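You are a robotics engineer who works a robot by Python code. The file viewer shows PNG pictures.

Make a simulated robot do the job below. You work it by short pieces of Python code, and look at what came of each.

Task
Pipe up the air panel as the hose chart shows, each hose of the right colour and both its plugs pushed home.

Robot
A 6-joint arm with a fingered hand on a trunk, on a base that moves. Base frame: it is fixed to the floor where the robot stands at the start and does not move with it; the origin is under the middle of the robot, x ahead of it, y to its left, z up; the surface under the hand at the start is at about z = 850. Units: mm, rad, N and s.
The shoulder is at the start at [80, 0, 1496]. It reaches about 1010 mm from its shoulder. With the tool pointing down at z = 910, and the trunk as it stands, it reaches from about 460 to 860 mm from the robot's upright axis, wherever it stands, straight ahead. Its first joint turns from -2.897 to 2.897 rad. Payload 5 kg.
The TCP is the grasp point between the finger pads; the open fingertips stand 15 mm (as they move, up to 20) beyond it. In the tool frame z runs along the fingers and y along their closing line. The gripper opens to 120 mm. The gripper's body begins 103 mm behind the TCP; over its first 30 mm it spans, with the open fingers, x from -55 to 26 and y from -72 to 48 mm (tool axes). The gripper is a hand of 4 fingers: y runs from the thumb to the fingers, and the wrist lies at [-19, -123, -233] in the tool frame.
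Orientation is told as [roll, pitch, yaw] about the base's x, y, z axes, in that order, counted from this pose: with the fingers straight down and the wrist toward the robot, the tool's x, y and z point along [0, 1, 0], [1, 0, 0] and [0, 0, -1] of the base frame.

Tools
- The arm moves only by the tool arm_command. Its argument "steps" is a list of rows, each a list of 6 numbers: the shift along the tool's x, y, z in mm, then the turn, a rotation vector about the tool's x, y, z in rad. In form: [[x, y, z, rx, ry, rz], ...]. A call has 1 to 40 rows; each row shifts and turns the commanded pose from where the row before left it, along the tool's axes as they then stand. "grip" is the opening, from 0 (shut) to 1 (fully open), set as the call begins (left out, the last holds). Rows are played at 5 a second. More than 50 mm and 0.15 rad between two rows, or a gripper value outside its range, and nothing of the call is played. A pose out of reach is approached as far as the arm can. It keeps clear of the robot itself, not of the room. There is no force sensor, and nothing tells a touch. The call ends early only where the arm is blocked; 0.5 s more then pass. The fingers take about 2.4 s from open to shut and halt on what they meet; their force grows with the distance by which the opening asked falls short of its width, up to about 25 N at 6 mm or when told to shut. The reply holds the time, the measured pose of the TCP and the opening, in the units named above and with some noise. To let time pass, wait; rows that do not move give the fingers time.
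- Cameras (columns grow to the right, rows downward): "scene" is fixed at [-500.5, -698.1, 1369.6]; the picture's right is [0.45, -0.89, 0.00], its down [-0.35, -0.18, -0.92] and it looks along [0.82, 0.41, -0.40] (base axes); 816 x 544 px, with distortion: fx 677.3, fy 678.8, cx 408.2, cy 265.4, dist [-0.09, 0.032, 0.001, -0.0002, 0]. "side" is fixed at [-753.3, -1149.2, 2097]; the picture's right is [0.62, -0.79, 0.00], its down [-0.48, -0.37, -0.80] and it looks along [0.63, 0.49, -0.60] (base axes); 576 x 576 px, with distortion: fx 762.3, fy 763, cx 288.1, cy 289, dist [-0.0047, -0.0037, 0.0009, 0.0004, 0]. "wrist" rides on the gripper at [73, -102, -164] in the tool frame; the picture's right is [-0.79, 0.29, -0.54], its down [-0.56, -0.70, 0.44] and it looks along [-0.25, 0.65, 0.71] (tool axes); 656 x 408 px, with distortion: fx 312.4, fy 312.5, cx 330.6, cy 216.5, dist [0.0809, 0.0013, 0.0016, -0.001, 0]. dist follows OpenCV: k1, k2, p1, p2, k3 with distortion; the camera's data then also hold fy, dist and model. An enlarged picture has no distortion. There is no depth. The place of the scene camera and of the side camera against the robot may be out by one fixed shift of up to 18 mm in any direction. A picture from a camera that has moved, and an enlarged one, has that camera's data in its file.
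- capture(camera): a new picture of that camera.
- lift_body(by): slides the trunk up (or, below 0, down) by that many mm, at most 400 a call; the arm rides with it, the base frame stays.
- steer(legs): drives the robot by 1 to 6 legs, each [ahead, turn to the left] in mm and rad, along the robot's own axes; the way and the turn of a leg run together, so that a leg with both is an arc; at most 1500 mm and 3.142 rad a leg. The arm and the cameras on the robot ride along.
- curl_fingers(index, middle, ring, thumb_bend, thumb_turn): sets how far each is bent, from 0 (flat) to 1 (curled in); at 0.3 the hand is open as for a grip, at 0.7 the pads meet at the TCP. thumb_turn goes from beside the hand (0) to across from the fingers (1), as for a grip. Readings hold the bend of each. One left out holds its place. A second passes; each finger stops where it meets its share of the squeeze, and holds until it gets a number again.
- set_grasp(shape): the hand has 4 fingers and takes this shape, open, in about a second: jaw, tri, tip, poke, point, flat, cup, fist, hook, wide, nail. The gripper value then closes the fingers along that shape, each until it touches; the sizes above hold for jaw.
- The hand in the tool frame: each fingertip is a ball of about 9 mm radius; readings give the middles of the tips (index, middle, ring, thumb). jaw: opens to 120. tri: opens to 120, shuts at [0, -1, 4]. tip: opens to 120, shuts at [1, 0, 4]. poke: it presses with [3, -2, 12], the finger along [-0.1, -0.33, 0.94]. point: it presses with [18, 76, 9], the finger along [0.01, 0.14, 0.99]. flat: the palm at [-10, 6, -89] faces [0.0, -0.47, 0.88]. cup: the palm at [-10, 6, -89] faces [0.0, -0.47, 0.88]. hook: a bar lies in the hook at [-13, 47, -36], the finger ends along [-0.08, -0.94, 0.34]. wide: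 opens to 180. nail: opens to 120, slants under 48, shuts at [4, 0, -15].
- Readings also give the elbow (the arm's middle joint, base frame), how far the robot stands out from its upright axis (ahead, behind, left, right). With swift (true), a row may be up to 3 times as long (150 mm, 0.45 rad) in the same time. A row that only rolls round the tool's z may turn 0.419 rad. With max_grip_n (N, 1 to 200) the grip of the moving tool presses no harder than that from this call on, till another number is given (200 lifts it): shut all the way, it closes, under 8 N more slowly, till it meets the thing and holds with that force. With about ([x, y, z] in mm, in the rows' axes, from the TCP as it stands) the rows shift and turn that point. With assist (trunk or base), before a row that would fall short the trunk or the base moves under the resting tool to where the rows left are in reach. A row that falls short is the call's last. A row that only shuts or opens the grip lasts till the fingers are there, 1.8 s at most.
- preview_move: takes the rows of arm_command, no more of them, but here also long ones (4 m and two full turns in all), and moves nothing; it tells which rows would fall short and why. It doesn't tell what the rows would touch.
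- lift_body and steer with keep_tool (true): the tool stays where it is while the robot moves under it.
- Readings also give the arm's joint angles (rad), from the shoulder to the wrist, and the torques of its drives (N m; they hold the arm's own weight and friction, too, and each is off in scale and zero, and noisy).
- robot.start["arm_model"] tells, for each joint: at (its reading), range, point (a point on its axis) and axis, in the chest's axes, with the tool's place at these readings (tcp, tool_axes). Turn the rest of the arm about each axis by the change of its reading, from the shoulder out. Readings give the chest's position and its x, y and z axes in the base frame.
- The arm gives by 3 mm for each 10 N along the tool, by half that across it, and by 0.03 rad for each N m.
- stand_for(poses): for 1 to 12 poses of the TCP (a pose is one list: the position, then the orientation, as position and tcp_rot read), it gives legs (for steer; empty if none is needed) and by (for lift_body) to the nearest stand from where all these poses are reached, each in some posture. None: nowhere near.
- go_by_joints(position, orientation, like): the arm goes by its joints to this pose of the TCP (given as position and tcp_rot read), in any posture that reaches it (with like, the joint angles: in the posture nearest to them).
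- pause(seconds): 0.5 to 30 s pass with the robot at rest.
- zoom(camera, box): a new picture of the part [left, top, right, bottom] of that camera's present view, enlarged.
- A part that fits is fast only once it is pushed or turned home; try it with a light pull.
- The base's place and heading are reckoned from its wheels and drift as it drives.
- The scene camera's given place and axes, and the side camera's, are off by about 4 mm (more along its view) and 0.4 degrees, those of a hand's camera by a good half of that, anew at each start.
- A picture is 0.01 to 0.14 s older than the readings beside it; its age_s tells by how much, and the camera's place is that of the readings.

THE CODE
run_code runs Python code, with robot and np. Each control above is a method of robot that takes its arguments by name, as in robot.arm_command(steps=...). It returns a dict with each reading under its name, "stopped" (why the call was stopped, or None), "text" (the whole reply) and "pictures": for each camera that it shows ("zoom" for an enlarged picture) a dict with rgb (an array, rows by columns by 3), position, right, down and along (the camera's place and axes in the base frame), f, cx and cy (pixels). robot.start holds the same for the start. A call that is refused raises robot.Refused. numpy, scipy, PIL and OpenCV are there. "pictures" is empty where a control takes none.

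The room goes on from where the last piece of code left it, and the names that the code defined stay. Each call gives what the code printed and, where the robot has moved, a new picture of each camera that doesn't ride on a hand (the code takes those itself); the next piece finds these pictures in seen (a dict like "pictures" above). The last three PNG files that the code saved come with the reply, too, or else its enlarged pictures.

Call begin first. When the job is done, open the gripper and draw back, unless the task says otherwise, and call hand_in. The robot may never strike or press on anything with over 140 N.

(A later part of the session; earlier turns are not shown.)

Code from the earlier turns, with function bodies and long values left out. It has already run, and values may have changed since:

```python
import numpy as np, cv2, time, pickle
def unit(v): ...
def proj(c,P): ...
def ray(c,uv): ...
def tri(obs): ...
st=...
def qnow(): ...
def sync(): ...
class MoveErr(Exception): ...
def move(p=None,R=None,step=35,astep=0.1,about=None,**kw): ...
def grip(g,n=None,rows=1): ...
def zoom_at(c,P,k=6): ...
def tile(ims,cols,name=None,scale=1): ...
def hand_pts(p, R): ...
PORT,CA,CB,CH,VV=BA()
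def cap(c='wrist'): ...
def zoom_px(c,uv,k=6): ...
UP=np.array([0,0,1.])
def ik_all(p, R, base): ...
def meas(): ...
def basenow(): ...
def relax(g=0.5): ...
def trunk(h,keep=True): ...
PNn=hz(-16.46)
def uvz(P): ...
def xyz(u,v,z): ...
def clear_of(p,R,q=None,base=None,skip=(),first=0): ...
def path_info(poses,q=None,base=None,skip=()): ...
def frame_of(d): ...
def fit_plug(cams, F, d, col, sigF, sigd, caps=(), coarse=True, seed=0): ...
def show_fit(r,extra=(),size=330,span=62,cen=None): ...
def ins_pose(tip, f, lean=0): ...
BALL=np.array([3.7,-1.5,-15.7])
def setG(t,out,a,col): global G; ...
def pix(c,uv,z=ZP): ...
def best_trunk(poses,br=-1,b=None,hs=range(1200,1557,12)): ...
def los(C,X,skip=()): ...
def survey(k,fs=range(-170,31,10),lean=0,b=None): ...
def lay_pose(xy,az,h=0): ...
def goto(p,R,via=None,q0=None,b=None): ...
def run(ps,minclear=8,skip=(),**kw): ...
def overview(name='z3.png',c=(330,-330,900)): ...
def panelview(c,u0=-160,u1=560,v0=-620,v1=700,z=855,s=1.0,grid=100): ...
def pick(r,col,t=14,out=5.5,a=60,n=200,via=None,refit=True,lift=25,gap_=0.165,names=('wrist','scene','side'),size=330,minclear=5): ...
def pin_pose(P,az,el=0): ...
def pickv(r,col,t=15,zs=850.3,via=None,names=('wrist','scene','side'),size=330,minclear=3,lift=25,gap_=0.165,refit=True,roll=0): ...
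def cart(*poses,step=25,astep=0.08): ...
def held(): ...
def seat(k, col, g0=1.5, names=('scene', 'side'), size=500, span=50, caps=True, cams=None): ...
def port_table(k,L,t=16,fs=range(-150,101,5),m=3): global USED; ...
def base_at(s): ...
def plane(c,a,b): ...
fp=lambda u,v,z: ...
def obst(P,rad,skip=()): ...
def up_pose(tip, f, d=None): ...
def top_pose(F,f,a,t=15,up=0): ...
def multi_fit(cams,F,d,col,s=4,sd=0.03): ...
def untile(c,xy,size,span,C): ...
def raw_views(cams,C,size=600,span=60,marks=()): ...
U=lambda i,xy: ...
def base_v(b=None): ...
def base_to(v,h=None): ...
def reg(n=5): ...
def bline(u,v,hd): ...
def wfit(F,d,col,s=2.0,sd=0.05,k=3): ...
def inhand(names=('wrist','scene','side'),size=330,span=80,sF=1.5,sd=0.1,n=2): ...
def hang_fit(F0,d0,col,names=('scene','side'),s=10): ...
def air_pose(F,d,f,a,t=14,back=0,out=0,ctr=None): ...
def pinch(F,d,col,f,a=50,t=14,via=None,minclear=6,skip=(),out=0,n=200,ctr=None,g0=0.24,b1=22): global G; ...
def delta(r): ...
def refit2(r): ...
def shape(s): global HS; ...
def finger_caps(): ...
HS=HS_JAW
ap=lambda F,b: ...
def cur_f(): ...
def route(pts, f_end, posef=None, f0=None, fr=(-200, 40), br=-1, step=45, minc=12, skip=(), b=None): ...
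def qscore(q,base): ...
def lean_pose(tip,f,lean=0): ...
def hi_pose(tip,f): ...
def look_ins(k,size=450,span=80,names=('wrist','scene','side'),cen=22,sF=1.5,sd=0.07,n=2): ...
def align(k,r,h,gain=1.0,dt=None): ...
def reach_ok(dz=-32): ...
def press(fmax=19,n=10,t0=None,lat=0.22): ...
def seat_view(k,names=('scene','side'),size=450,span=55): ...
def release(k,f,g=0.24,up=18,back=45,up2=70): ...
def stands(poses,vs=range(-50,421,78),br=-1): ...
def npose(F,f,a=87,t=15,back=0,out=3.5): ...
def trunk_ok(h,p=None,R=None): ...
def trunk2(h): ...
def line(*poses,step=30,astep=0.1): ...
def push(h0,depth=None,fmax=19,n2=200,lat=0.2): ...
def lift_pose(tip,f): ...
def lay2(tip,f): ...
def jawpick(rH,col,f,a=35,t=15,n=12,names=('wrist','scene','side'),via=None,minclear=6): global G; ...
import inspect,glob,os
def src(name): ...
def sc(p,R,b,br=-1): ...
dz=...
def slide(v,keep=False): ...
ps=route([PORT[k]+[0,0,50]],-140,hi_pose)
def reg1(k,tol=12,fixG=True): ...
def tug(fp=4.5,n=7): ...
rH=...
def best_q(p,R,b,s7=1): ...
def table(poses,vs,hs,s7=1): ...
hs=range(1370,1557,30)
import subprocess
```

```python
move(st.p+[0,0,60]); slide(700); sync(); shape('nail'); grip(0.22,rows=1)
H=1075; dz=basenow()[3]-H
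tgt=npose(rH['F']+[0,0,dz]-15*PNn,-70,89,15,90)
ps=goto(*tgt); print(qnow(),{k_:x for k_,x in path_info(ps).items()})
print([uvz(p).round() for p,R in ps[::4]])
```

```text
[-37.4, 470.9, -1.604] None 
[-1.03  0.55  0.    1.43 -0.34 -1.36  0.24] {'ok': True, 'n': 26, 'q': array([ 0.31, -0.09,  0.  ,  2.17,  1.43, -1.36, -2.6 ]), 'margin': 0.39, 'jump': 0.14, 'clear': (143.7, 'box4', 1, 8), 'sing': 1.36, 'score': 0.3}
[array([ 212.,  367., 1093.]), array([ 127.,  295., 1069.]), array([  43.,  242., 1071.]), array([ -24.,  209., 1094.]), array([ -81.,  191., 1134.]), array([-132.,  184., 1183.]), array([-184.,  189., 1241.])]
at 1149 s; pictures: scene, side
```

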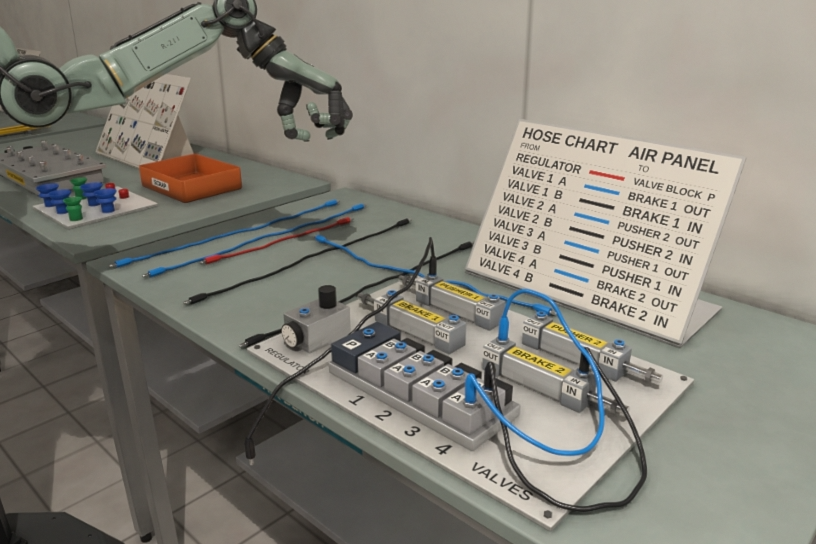

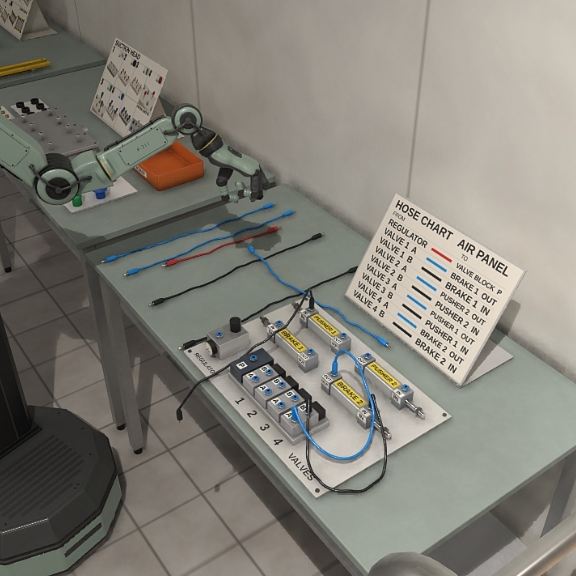

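```python
code='''
def ride(h,minc=15):
    # trunk to h with the arm riding along, clearance checked
    b=basenow(); q=qnow(); c=min(clear_of(st.p+[0,0,x-b[3]],st.R,q,b[:3]+(x,)) for x in np.linspace(b[3],h,15)); print('ride clear',c)
    if c[0]<minc: raise MoveErr('ride refused')
    while abs(min(h,1558)-basenow()[3])>6: trunk(float(np.clip(h,basenow()[3]-390,basenow()[3]+390)),keep=False)
    sync()
'''
open('libZ6.py','w').write(code); exec(code)
run(ps); ride(1400); reg(); ride(H)
rH2=hang_fit(rH['F'],-UP,'black',s=3)
print(uvz(st.p),qnow(),basenow())
w=cap(); tile([w,zoom_at('scene',rH['F'],3),zoom_at('side',rH['F'],4)],3,'z1.png')
```

```text
{'ok': True, 'n': 26, 'q': array([ 0.31, -0.09,  0.  ,  2.17,  1.43, -1.36, -2.6 ]), 'jump': 0.14, 'clear': (143.7, 'box4', 1, 8), 'score': 0.3}
ride clear (238.4, 'box3', 2)
no registration 1
ride clear (82.9, 'table', 4)
[  93.23 -159.15  755.73] [-137.42  128.96  755.73] [-0.01 -0.01 -1.  ] [(145, 149), (112, 127)]
[-198.2   192.61  775.4 ] [ 0.31 -0.08  0.    2.17  1.44 -1.36 -2.6 ] (np.float64(-38.67191003238833), np.float64(477.95287864046855), np.float64(-1.5831403853918837), np.float64(1073.9))
at 1162 s; pictures: scene, side
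```

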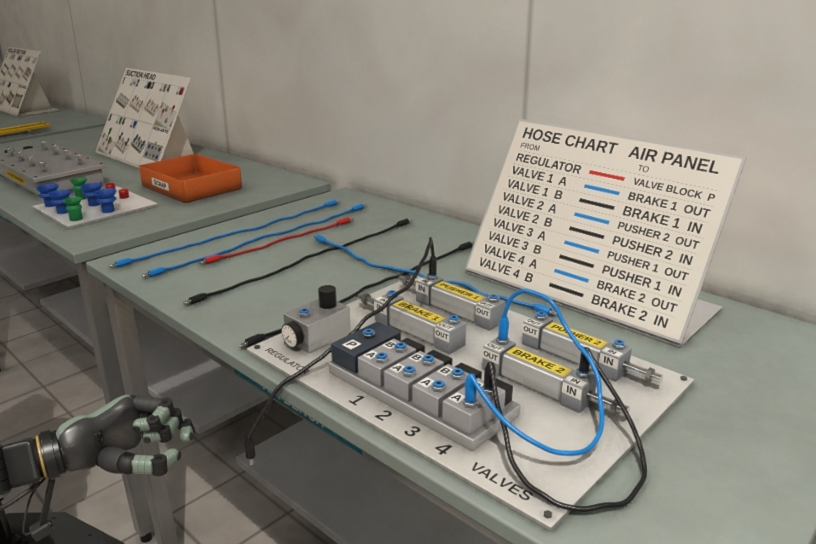

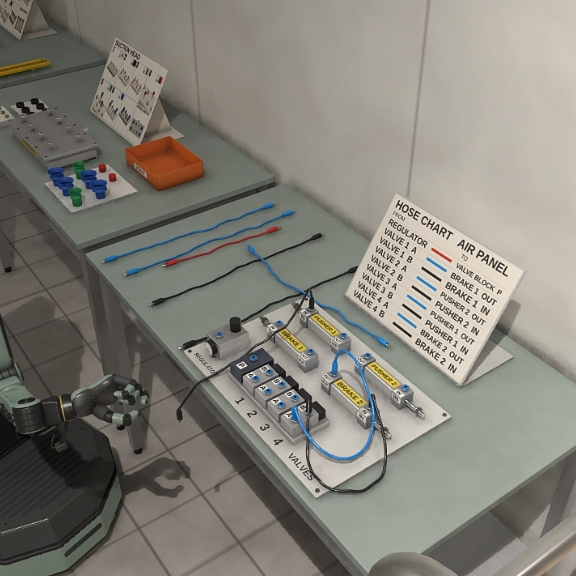

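```python
code='''
def wrist_stereo(F,d,col,poses,s=7,fix=True):
    # wrist views of a still plug from several hand poses; the offset against its known place corrects the base drift
    obs=[]; rr=[]
    for ps_ in poses:
        if ps_ is not None: run(line(ps_),6)
        robot.pause(seconds=0.5); w=cap(); D=np.linalg.norm(F-w['position'])
        z=zoom_px('wrist',proj(w,F-10*d),float(np.clip(D/70,2,5))); a=unit(F-z['position'])
        rs=[fit_plug([z],F,d,col,frame_of(a)*[s,s,0.5],frame_of(d)[:,:2]*0.03,finger_caps(),seed=j) for j in range(3)]
        r=max(rs,key=lambda r:r['q'][0][0]); obs.append((z,proj(z,r['F']-12*r['d']))); rr.append(r)
    P,res=tri(obs); t=F-(P+12*d); print('drift',t,'res',res,[r['q'][0] for r in rr])
    return t,[show_fit(r,size=330,span=90)[0] for r in rr]
def shiftT(t):
    t=np.array([t[0],t[1],0]); st.T=np.r_[st.T[:3]+t,st.T[3]]; st.p=st.p+t
'''
open('libZ7.py','w').write(code); exec(code)
F=rH2['F']
t,ims=wrist_stereo(F,-UP,'black',[None,npose(F-70*PNn,-70,89,15,30),npose(F,-70,89,15,45)])
tile(ims,3,'z1.png')
```

```text
{'ok': True, 'n': 2, 'q': array([ 0.36,  0.03,  0.  ,  2.04,  1.46, -1.4 , -2.62]), 'jump': 0.07, 'clear': (93.5, 'table', 4, 0), 'score': 0.35}
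{'ok': True, 'n': 3, 'q': array([ 0.19,  0.01,  0.  ,  2.07,  1.37, -1.25, -2.59]), 'jump': 0.06, 'clear': (41.6, 'table', 4, 2), 'score': 0.36}
drift [ 0.23 -2.54  0.77] res [0.41 0.18 0.28] [(152, 171), (141, 163), (149, 154)]
at 1165 s; pictures: scene, side, z1.png
```

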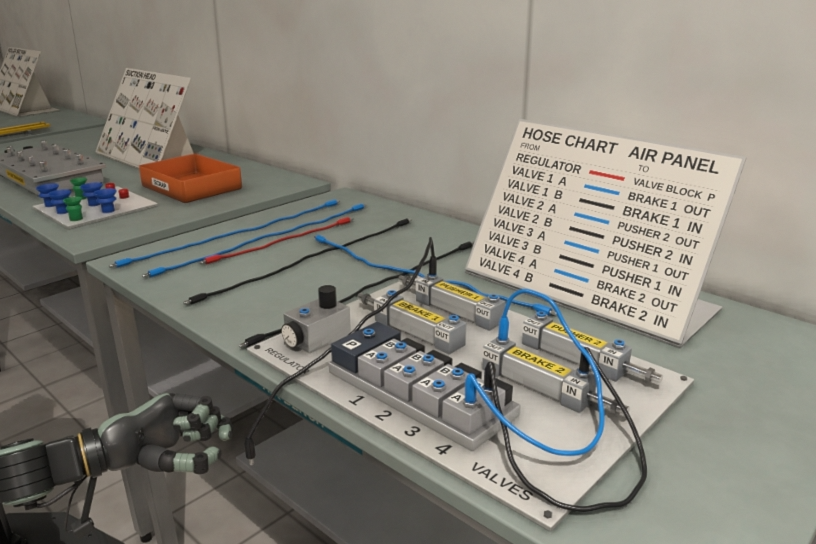

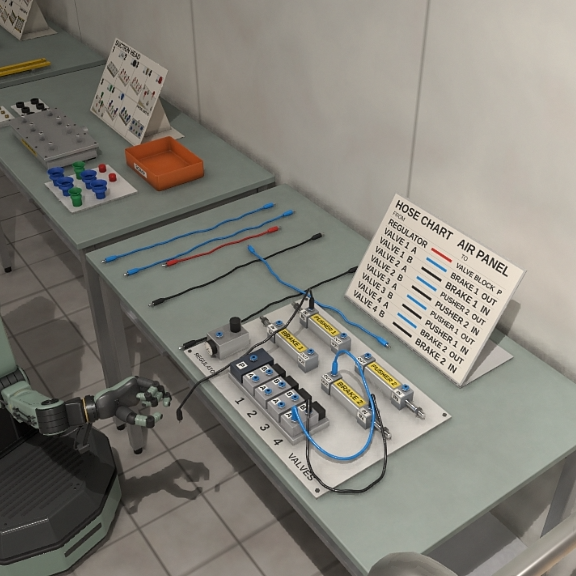

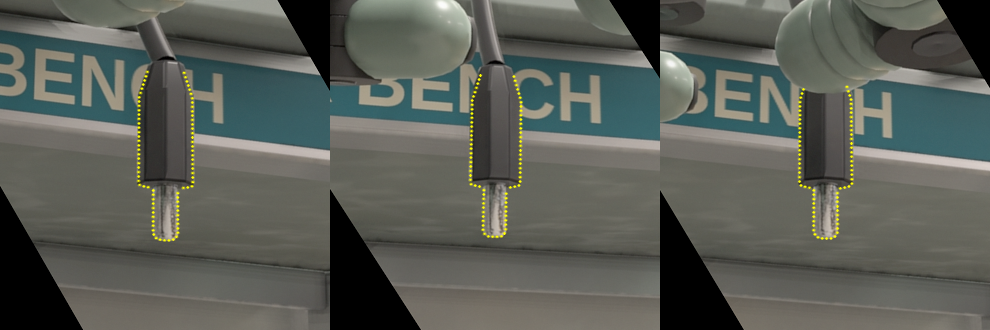

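```python
shiftT(t); F2=F-[0,0,t[2]]
relax(0.6); move(*npose(F2,-70,89,15,15),step=12); move(*npose(F2,-70,89,15,0),step=6)
p,R=meas(); G=dict(F=R.T@(F2-p),d=R.T@(-UP),col='black'); print('expect',G['F'],'BALL',BALL)
ims=inhand(sd=0.04); print(st.r['fingertips'])
tile(ims,3,'z1.png')
```

```text
expect [ 18.23  -2.1  -12.36] BALL [  3.7  -1.5 -15.7]
G [ 16.79  -2.75 -12.03] a 89.3 yaw 1.0 [(108, 139), (109, 119), (79, 107)] w 25.7
[[3.9, 22.0, -14.5], [-12.1, -4.0, -56.2], [-33.9, -8.3, -66.6], [2.9, -22.8, -16.2]]
at 1167 s; pictures: scene, side, z1.png
```

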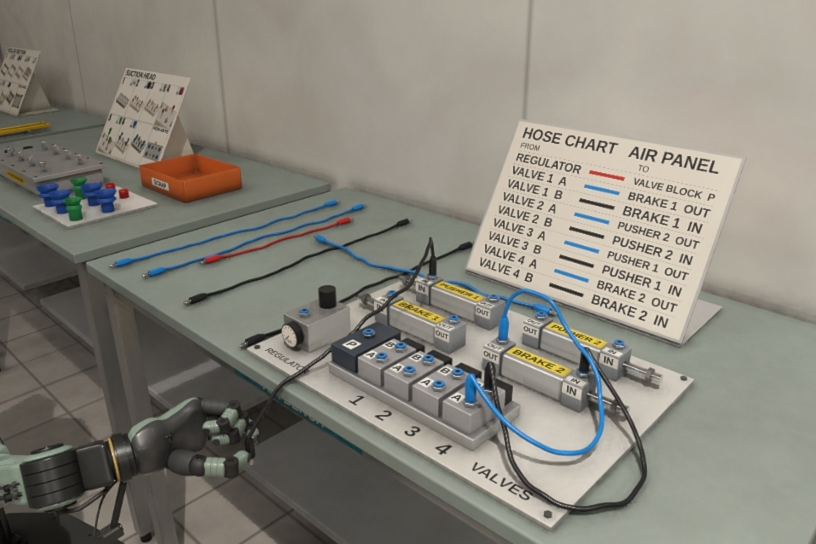

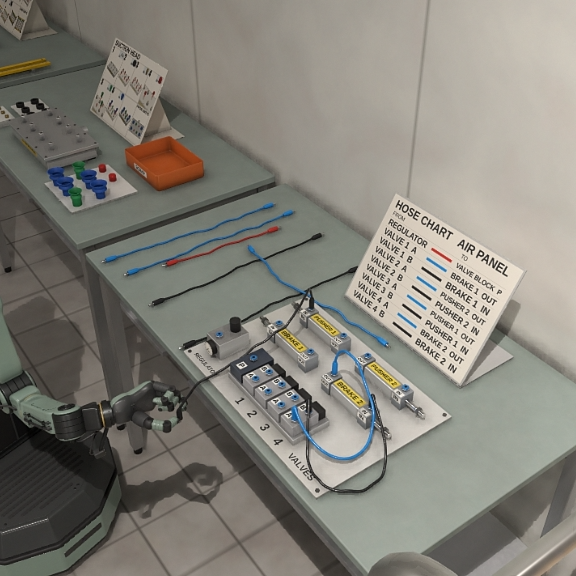

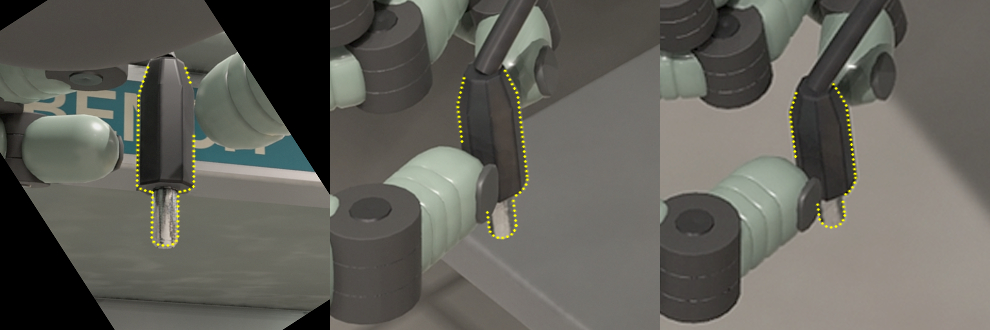

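```python
sh=np.array([-1.0,-1.0,0]); move(st.p+st.R@sh); G['F']=G['F']-sh
grip(0,n=5,rows=10); print(st.r['gripper_width']); grip(0,n=15,rows=4); print(st.r['gripper_width'],st.r['fingertips'])
ims=inhand(); tile(ims,3,'z1.png')
```

```text
7.7
5.8 [[4.9, 10.1, -14.9], [-11.0, -2.9, -68.6], [-32.7, -4.8, -78.3], [2.6, -15.6, -16.6]]
G [ 17.5   -3.62 -13.03] a 90.0 yaw -4.2 [(113, 119), (106, 116), (83, 100)] w 5.8
at 1171 s; pictures: scene, side, z1.png
```

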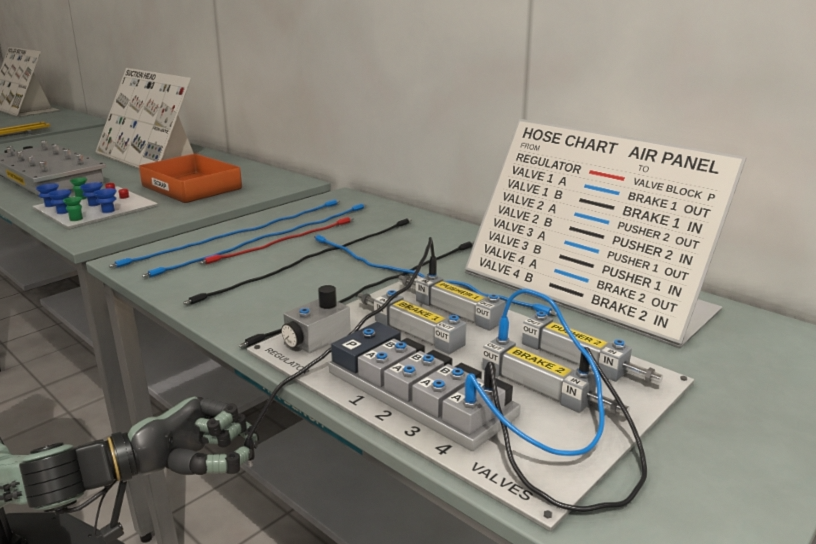

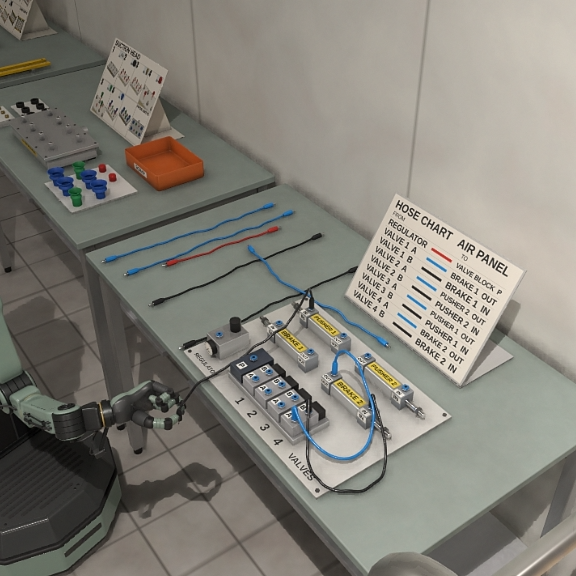

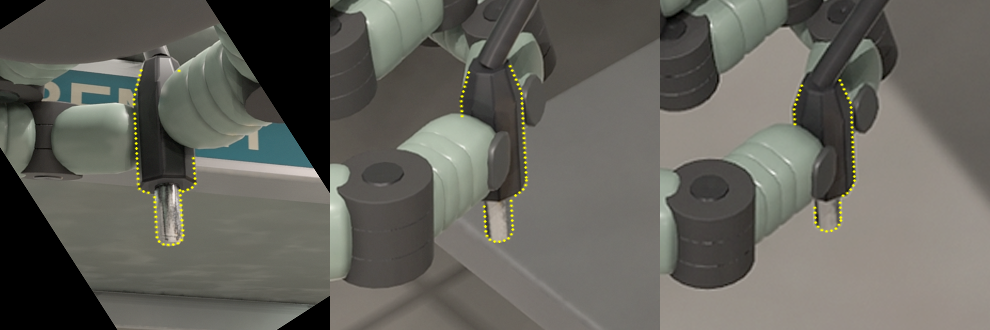

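```python
ride(1290)
k='3B'
hs=range(1140,1350,30)
table([ins_pose(PORT[k]+[0,0,h],-90) for h in (-20,40)],range(460,701,40),hs,-1)
table([ins_pose(xyz(60,-170,1030),-90),ins_pose(xyz(-60,-150,1010),-90)],range(460,701,40),hs,-1)
for f in (-75,-85,-95,-105): print(f,[clear_of(*ins_pose(PORT[k]+[0,0,-14],f),skip=(k,))])
print(held() if False else st.r['gripper_width'])
overview(c=xyz(60,60,930))
```

```text
ride clear (15.7, 'table', 4)
        1140   1170   1200   1230   1260   1290   1320
460     0.30   0.33   0.38   0.31   0.25   0.19   0.15
500     0.42   0.45   0.38   0.32   0.26   0.21   0.18
540     0.44   0.43   0.37   0.31   0.26   0.22   0.16
580     0.45   0.41   0.36   0.31   0.26   0.23   0.05
620     0.44   0.38   0.34   0.29   0.26   0.12  -0.09
660     0.40   0.35   0.31   0.28   0.15  -0.05  -9.00
700     0.36   0.32   0.29   0.13  -0.07  -9.00  -9.00
        1140   1170   1200   1230   1260   1290   1320
460     0.21   0.26   0.31   0.35   0.39   0.44   0.40
500     0.23   0.28   0.32   0.36   0.40   0.43   0.38
540     0.26   0.30   0.33   0.37   0.40   0.41   0.36
580     0.29   0.32   0.34   0.37   0.40   0.38   0.33
620     0.31   0.33   0.36   0.38   0.38   0.34   0.30
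660     0.33   0.35   0.37   0.37   0.34   0.30   0.20
700     0.36   0.37   0.35   0.32   0.23   0.05  -0.15
-75 [(0.2, '1B', 7)]
-85 [(-5.8, '1A', 13)]
-95 [(-11.7, 'table', 17)]
-105 [(-20.8, 'box5', 17)]
5.8
at 1174 s; pictures: scene, side, z3.png
```

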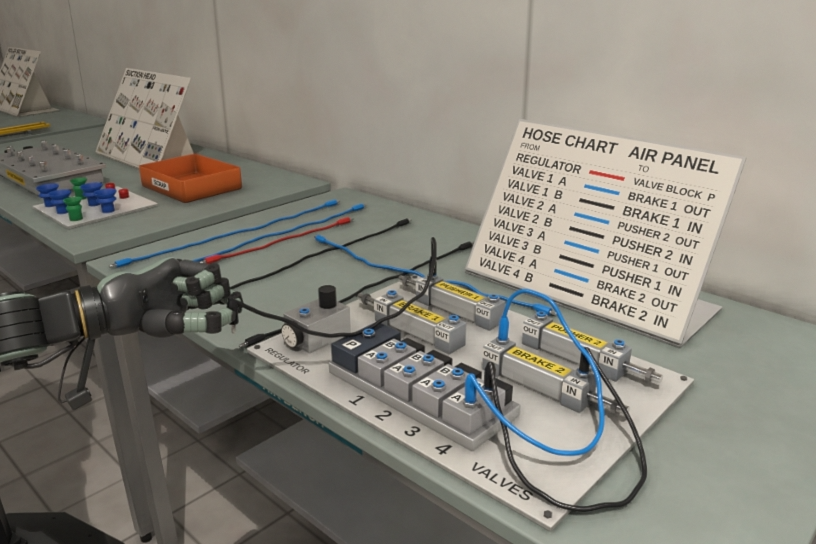

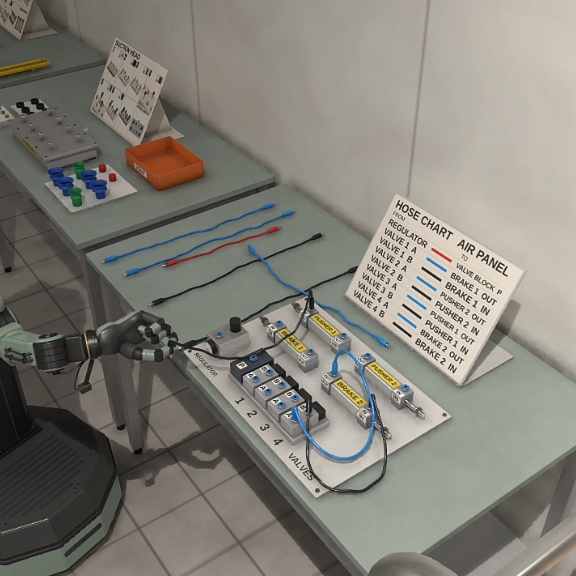

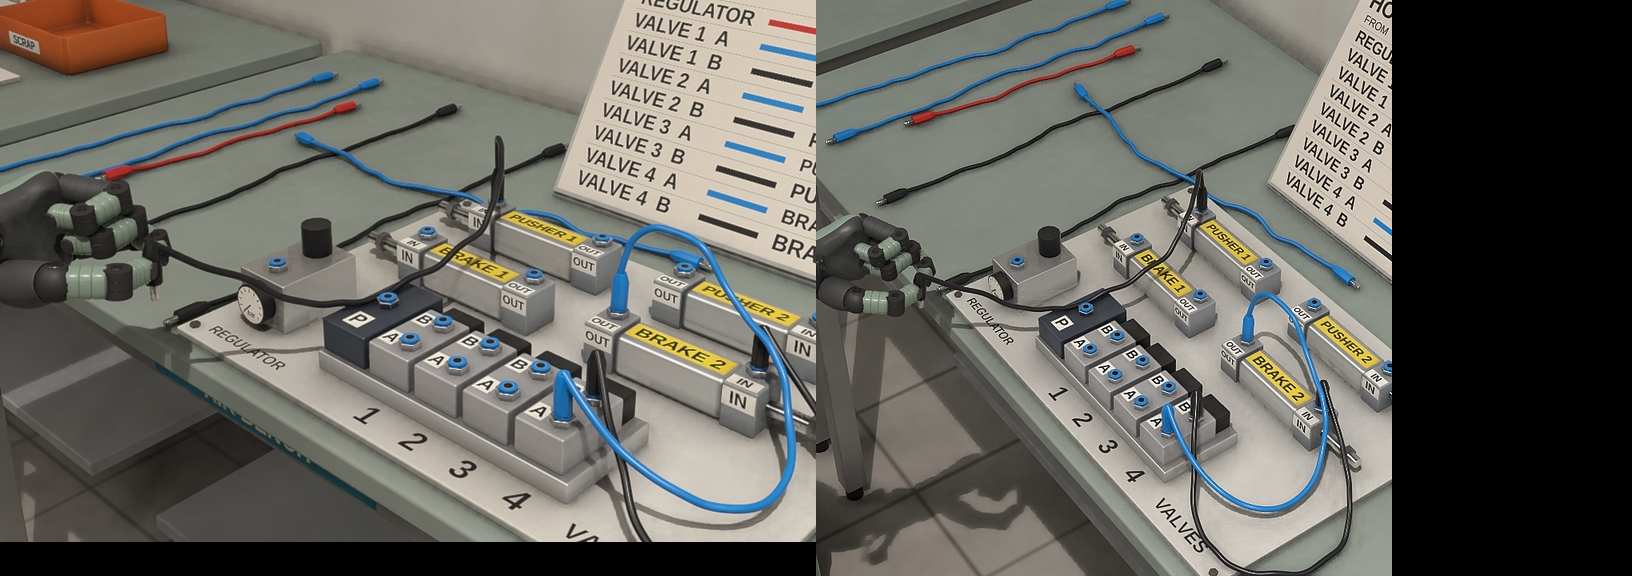

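```python
print(src('port_table')); print(subprocess.run("grep -n -A14 -E 'def (_obst0|obst)\\(' lib9.py lib7.py lib8.py libB.py| cut -c1-300; grep -n -E '^(HS|BOX|HS_NAIL)' lib*.py | cut -c1-700",shell=True,capture_output=True,text=True).stdout)
print(np.round(HS,0))
def clear_all(p,R,skip=(),lim=12):
    P=hand_pts(p,R); return [(n,int(d.argmin()),round(float(d.min()),1)) for d,n in obst(P,HS[:,3],skip) if d.min()<lim]
for f in (-60,-65,-70,-75,-80,-85,-90): print(f,clear_all(*ins_pose(PORT[k]+[0,0,-14],f),skip=(k,)))
```

```text
None
lib9.py:9:def obst(P,rad,skip=()):
lib9.py-10-    U=uvz(P); out=[(P[:,2]-850-rad+1000*((U[:,0]<-125-rad)),'table')]
lib9.py-11-    for b in BOX:
lib9.py-12-        e=np.stack([np.maximum(b[0]-U[:,0],U[:,0]-b[1]),np.maximum(b[2]-U[:,1],U[:,1]-b[3]),U[:,2]-b[4]],1)
lib9.py-13-        out.append((np.linalg.norm(np.maximum(e,0),axis=1)+np.minimum(e.max(1),0)-rad,'box%d'%BOX.index(b)))
lib9.py-14-    for k in PN:
lib9.py-15-        if k in skip: continue
lib9.py-16-        top=PORT[k][2]+(36 if k in USED else 0); e=np.stack([np.linalg.norm(P[:,:2]-PORT[k][:2],axis=1)-8,P[:,2]-top],1)
lib9.py-17-        out.append((np.linalg.norm(np.maximum(e,0),axis=1)+np.minimum(e.max(1),0)-rad,k))
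lib9.py-18-    out.append((chart_clear(P,rad),'chart'))
lib9.py-19-    return out
lib9.py-20-def clear_of(p,R,q=None,base=None,skip=(),first=0):
lib9.py-21-    P=hand_pts(p,R)[first:]; rad=HS[first:,3]
lib9.py-22-    if q is not None:
lib9.py-23-        _,_,pts,_=fk(q,base,True); P=np.r_[P,[pts[2],(pts[2]+pts[4])/2]]; rad=np.r_[rad,75,55]
lib4.py:7:HS=np.array([[1,17,4,9],[0,-17,4,9],[2,28,-15,11],[0,-28,-17,11],[3,40,-42,12],[0,-45,-55,14],[0,-38,-85,18],[5,35,-95,20],[-11,5,-28,11],[-13,38,-24,11],[-35,0,-37,11],[-37,33,-33,11],[-40,30,-90,18],
lib9.py:5:BOX=[(-35,95,-182,85,866),(-24,88,-174,80,908),(-8,76,150,205,908),(-28,-8,158,198,905),(35,70,160,196,940),(-80,320,-325,225,855)]
libB.py:5:HS=np.array([[4,14,-15,9.5],[3,-14,-16,9.5],[4,33,-21,10.5],[2,-40,-23,12],[5,52,-45,11],[0,-51,-64,14],[0,-38,-88,19],[5,38,-88,17],[-13,4,-37,11],[-15,40,-35,12],[-34,-4,-48,11],[-38,30,-43,13],[-40,30,-90,15],
libJ.py:9:HS_NAIL=globals().get('HS_NAIL',HS.copy())
libJ.py:10:HS_TIP=np.r_[[[1,16,4,9.5],[0,-16,4,9.5],[2,27,-15,11],[0,-27,-19,11],[3,41,-45,12],[0,-42,-58,14],[0,-36,-88,19],[5,38,-88,17],[-13,4,-33,11],[-15,40,-30,12],[-34,-4,-44,11],[-38,32,-38,13],[-40,30,-90,15]],HS_NAIL[13:20],[[2,34,-30,11],[0,-35,-38,12],[1,21,-6,10],[0,-21,-7,10]]]
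libR.py:2:HS_JAW=np.r_[[[8,16,5,9.5],[0,-16,4,9.5],[8,28,-15,11],[0,-27,-19,11],[8,42,-45,12],[0,-42,-58,14],[0,-36,-88,19],[5,38,-88,17],[-14,16,5,9.5],[-14,28,-15,11],[-36,12,0,9.5],[-37,26,-19,11],[-40,30,-90,15]],HS_NAIL[13:20],[[-14,42,-45,12],[-38,40,-48,12],[0,-35,-38,12]]]

[[   4.   14.  -15.   10.]
 [   3.  -14.  -16.   10.]
 [   4.   33.  -21.   10.]
 [   2.  -40.  -23.   12.]
 [   5.   52.  -45.   11.]
 [   0.  -51.  -64.   14.]
 [   0.  -38.  -88.   19.]
 [   5.   38.  -88.   17.]
 [ -13.    4.  -37.   11.]
 [ -15.   40.  -35.   12.]
 [ -34.   -4.  -48.   11.]
 [ -38.   30.  -43.   13.]
 [ -40.   30.  -90.   15.]
 [ -15.  -10. -115.   38.]
 [ -15.  -45. -130.   42.]
 [ -19.  -85. -180.   42.]
 [ -19. -123. -233.   55.]
 [  75. -108. -171.   16.]
 [  55. -100. -172.    7.]
 [  35.  -92. -172.    7.]
 [   2.  -27.  -19.   10.]
 [   4.   24.  -18.   10.]
 [   1.  -46.  -43.   12.]]
-60 [('box1', 13, 5.5), ('1A', 7, 3.7), ('1B', 7, 11.9), ('2A', 13, 11.0), ('2B', 4, 8.6), ('3A', 22, 4.9), ('4A', 3, 9.9)]
-65 [('box1', 13, 3.3), ('1A', 7, 5.7), ('1B', 7, 6.4), ('2A', 13, 9.0), ('2B', 4, 10.8), ('3A', 3, 4.0)]
-70 [('box1', 13, 1.7), ('1A', 13, 6.1), ('1B', 7, 2.3), ('2A', 13, 7.8), ('3A', 3, 2.3)]
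-75 [('box1', 13, 1.2), ('1A', 13, 0.5), ('1B', 7, 0.2), ('2A', 13, 7.4), ('3A', 3, 1.2)]
-80 [('box1', 13, 1.2), ('1A', 13, -3.6), ('1B', 7, 0.0), ('2A', 6, 6.2), ('3A', 3, 0.9)]
-85 [('table', 17, 9.8), ('box1', 14, 0.9), ('1A', 13, -5.8), ('1B', 7, 1.7), ('2A', 6, 3.3), ('3A', 3, 0.9)]
-90 [('table', 17, -0.4), ('box1', 14, -2.8), ('box5', 17, 7.6), ('1A', 13, -6.0), ('1B', 7, 5.5), ('2A', 6, 1.4), ('3A', 3, 0.9)]
at 1174 s; pictures: none, as the robot has not moved
```

```python
code='''
def clear_all(p,R,skip=(),lim=12):
    P=hand_pts(p,R); return [(n,int(d.argmin()),round(float(d.min()),1)) for d,n in obst(P,HS[:,3],skip) if d.min()<lim]
def best_q(p,R,b,s7=1):
    c=[x for x in ik_all(p,R,b) if x[5]<0 and np.sign(x[6])==s7]
    return (qscore(c[0],b),c[0]) if c else (-9,None)
def table(poses,vs,hs,s7=1):
    print('     ',' '.join('%6d'%h for h in hs))
    for v in vs: print(v,' ',' '.join('%6.2f'%min(best_q(p,R,base_to(v,h)[0],s7)[0] for p,R in poses) for h in hs))
'''
open('libZ8.py','w').write(code)
table([ins_pose(PORT[k]+[0,0,h],-62) for h in (-20,40)]+[ins_pose(xyz(50,-170,1020),-62)],range(460,701,40),hs,-1)
run(cart(ins_pose(xyz(-110,100,1000),-66)))
slide(560); sync()
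run(cart(ins_pose(xyz(-45,-100,1010),-62),ins_pose(xyz(55,-175,1020),-62)))
overview(c=xyz(120,-20,930))
```

```text
1140   1170   1200   1230   1260   1290   1320
460     0.40   0.43   0.42   0.33   0.24   0.14   0.04
500     0.43   0.45   0.38   0.29   0.19   0.10   0.00
540     0.45   0.40   0.32   0.23   0.14   0.04  -0.06
580     0.41   0.33   0.25   0.16   0.06  -0.03  -0.14
620     0.32   0.24   0.15   0.06  -0.04  -0.14  -9.00
660     0.21   0.12   0.03  -0.07  -9.00  -9.00  -9.00
700    -9.00  -9.00  -9.00  -9.00  -9.00  -9.00  -9.00
{'ok': True, 'n': 3, 'q': array([ 0.1 ,  0.23,  0.  ,  1.89,  1.4 , -1.21, -2.52]), 'jump': 0.04, 'clear': (111.9, 'box3', 4, 0), 'score': 0.4}
[-42.0, 325.1, -1.6] None 
{'ok': True, 'n': 9, 'q': array([-0.05,  0.67,  0.  ,  1.22,  1.46, -1.11, -2.75]), 'jump': 0.09, 'clear': (79.9, '4A', 6, 8), 'score': 0.22}
at 1180 s; pictures: scene, side, z3.png
```

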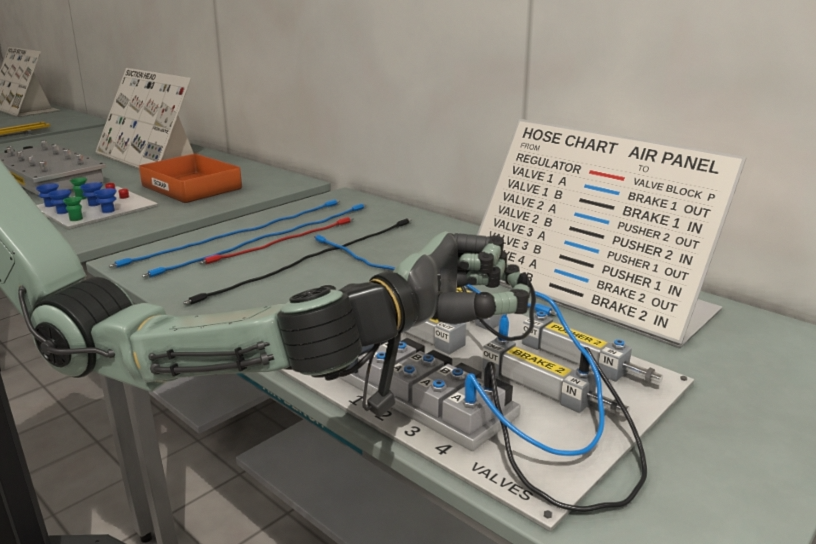

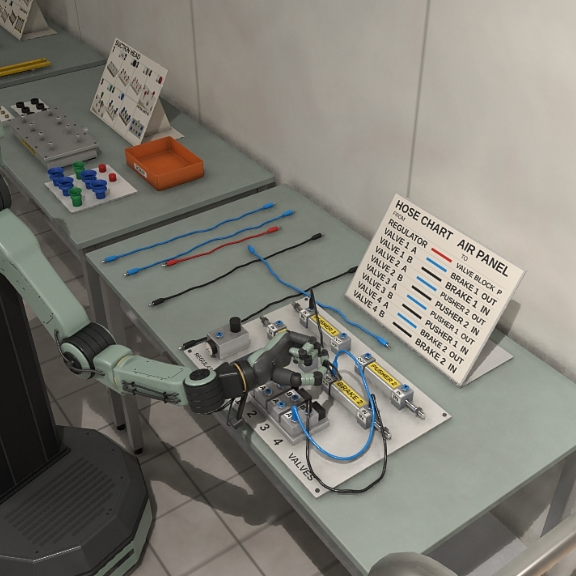

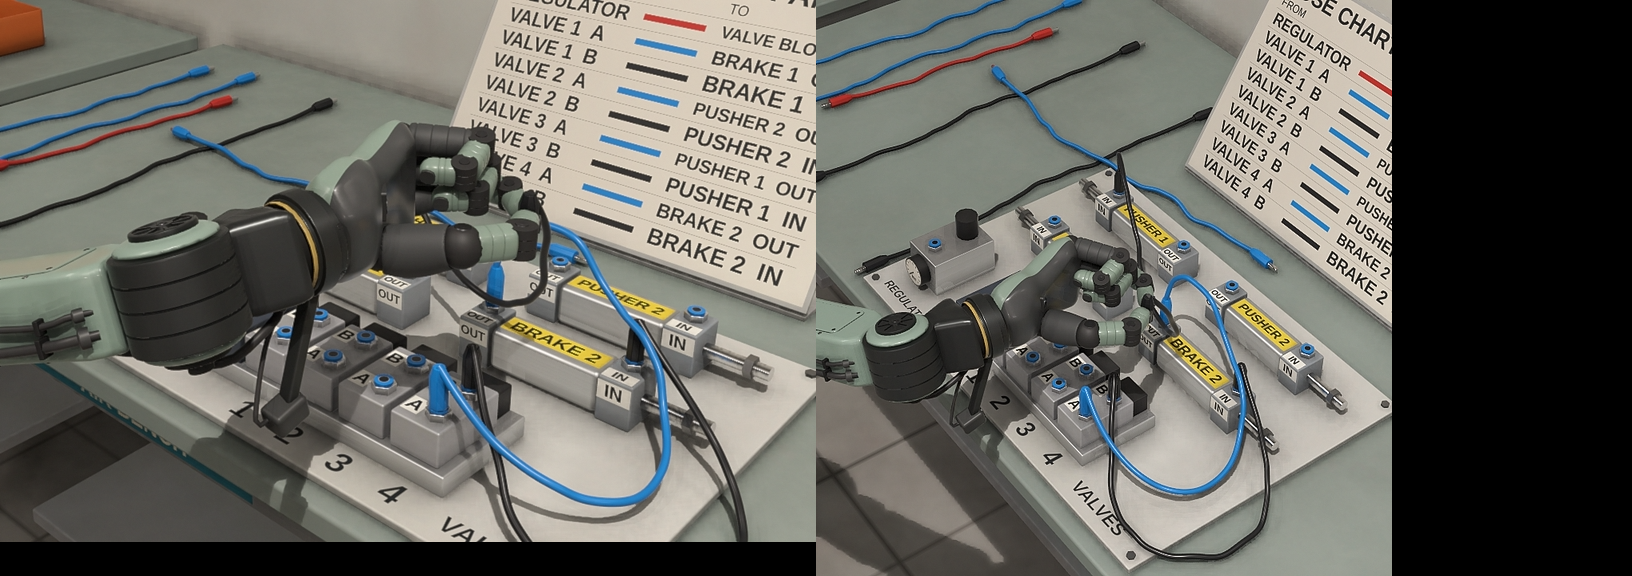

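```python
slide(500,keep=True); sync(); reg()
run(cart(ins_pose(xyz(50,-135,975),-62),ins_pose(PORT[k]+[0,0,40],-62)),5)
trunk2(1195); sync()
reg()
r,ims=look_ins(k,cen=35,span=100); tile(ims,3,'z1.png')
overview(c=xyz(120,-20,930))
```

```text
[-44.4, 262.8, -1.597] None 
no registration 0
{'ok': True, 'n': 5, 'q': array([-0.07,  0.28,  0.  ,  1.67,  1.42, -1.1 , -2.68]), 'jump': 0.05, 'clear': (26.5, '4A', 3, 4), 'score': 0.29}
trunk 1195 (0.29, 122.9)
no registration 0
woff [0. 0. 0.] False tip-port [ 1.51 -1.69 40.35] d [ 0.01  0.01 -1.  ] [(109, 115), (43, 57), (58, 87)] G [ 18.22  -2.5  -11.78] a 90.3 yaw -3.4 w 5.7
at 1186 s; pictures: scene, side, z1.png, z3.png
```

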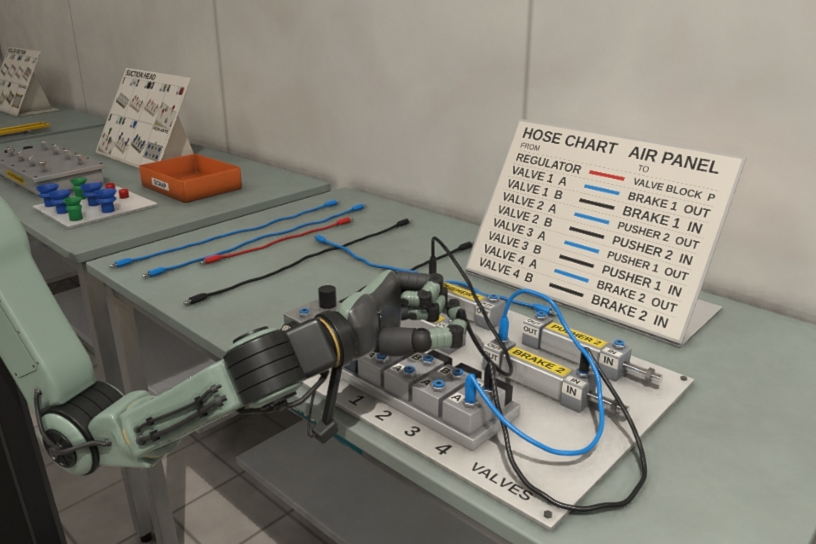

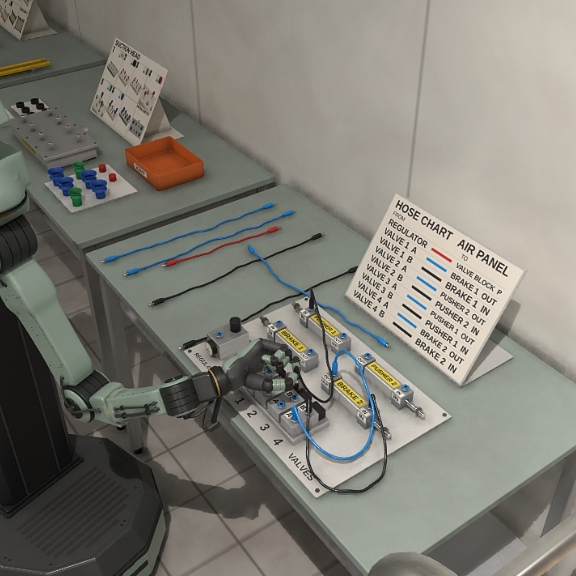

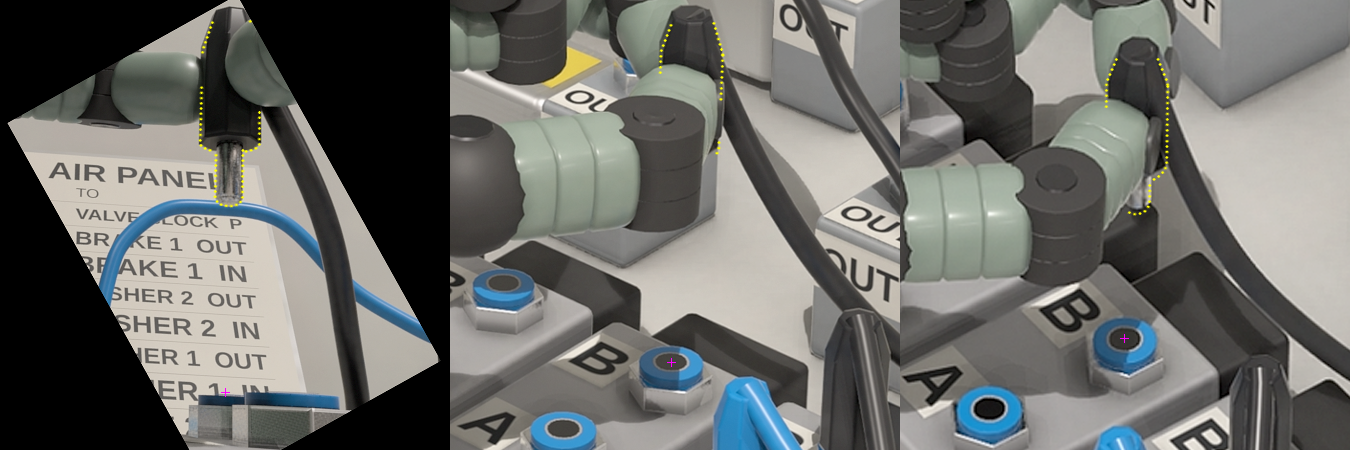

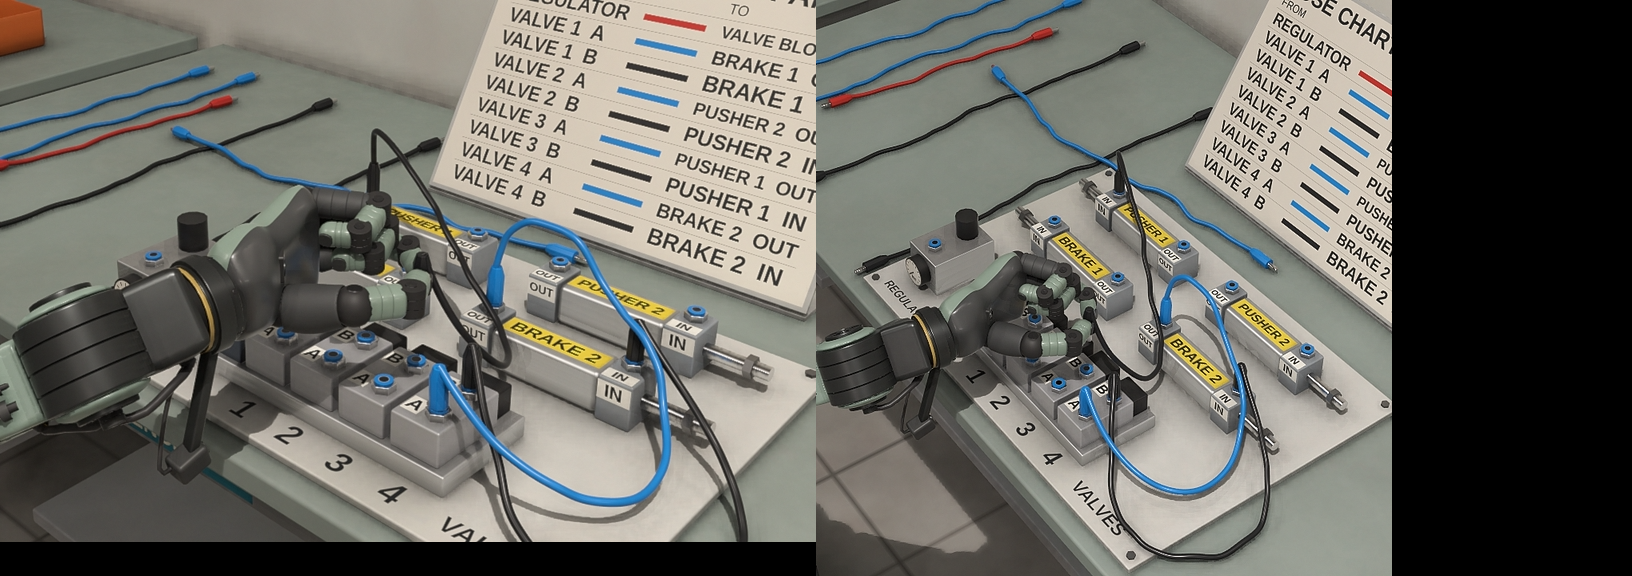

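```python
align(k,r,12,gain=0.5); relax(0.6)
r,ims=look_ins(k,cen=20,span=70,sF=1.0,sd=0.04); tile(ims,3,'z1.png')
print(clear_all(st.p-[0,0,26],st.R,(k,)))
```

```text
woff [0. 0. 0.] False tip-port [-0.77 -0.24 10.22] d [-0.02  0.   -1.  ] [(109, 114), (36, 57), (59, 88)] G [ 17.99  -3.04 -11.81] a 90.8 yaw -4.9 w 5.7
[('box1', 13, 4.6), ('1A', 7, 2.8), ('1B', 7, 10.1), ('2A', 13, 10.9), ('2B', 4, 7.9), ('3A', 3, 4.7), ('4A', 3, 11.0)]
at 1187 s; pictures: scene, side, z1.png
```

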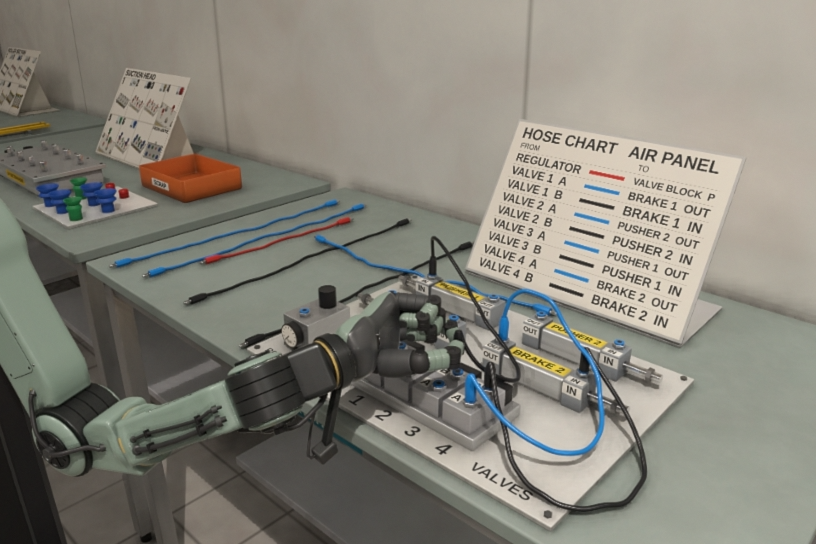

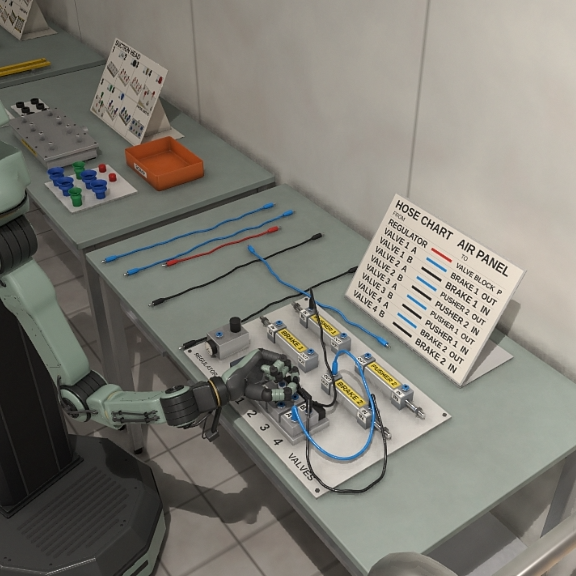

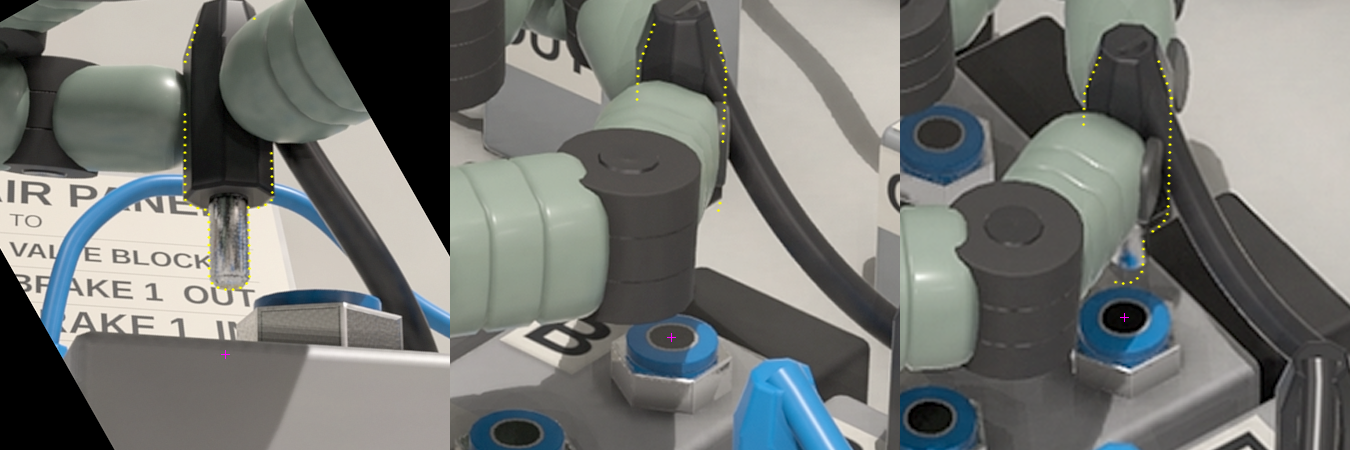

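```python
c=r['cams'][0]; C=PORT[k]+[0,0,20]
uv=untile(c,(318.5,297),450,70,C); rr=ray(c,uv); e=PORT['3A']-c['position']; off=e-(e@rr)*rr; print('off',off,'dist',np.linalg.norm(e))
cams=r['cams']; c['position']=c['position']+off
p,R=meas()
r2=fit_plug(cams,r['F']+off,r['d'],'black',np.eye(3)*1.0,frame_of(r['d'])[:,:2]*0.03,finger_caps())
print(r2['tip']-PORT[k],r2['d'],r2['q'])
tile(show_fit(r2,[PORT[k],PORT['3A']],size=450,span=70,cen=C),3,'z1.png')
```

```text
off [ 1.25  1.76 -0.13] dist 144.58758652118564
[ 1.17  1.18 10.25] [-0.01 -0.   -1.  ] [(105, 111), (30, 55), (59, 88)]
at 1187 s; pictures: z1.png
```

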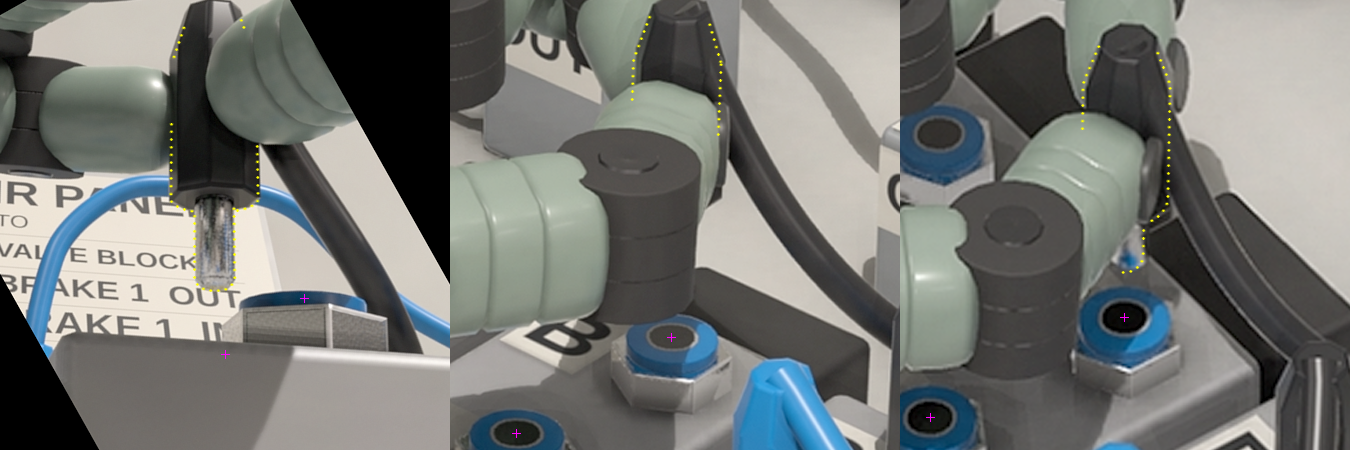

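```python
r2['tip']=PORT[k]+[2.0,0.55,10.6]; st.woff=off; st.wk=k
align(k,r2,3.5,gain=0.5); relax(0.6)
r,ims=look_ins(k,cen=16,span=60,sF=1.0,sd=0.03); tile(ims,3,'z1.png'); print(reach_ok(-28))
```

```text
woff [ 1.25  1.76 -0.13] False tip-port [0.51 0.5  3.23] d [ 0.  0. -1.] [(73, 104), (37, 73), (73, 91)] G [ 18.57  -0.45 -10.58] a 90.2 yaw -4.2 w 5.7
True
at 1188 s; pictures: scene, side, z1.png
```

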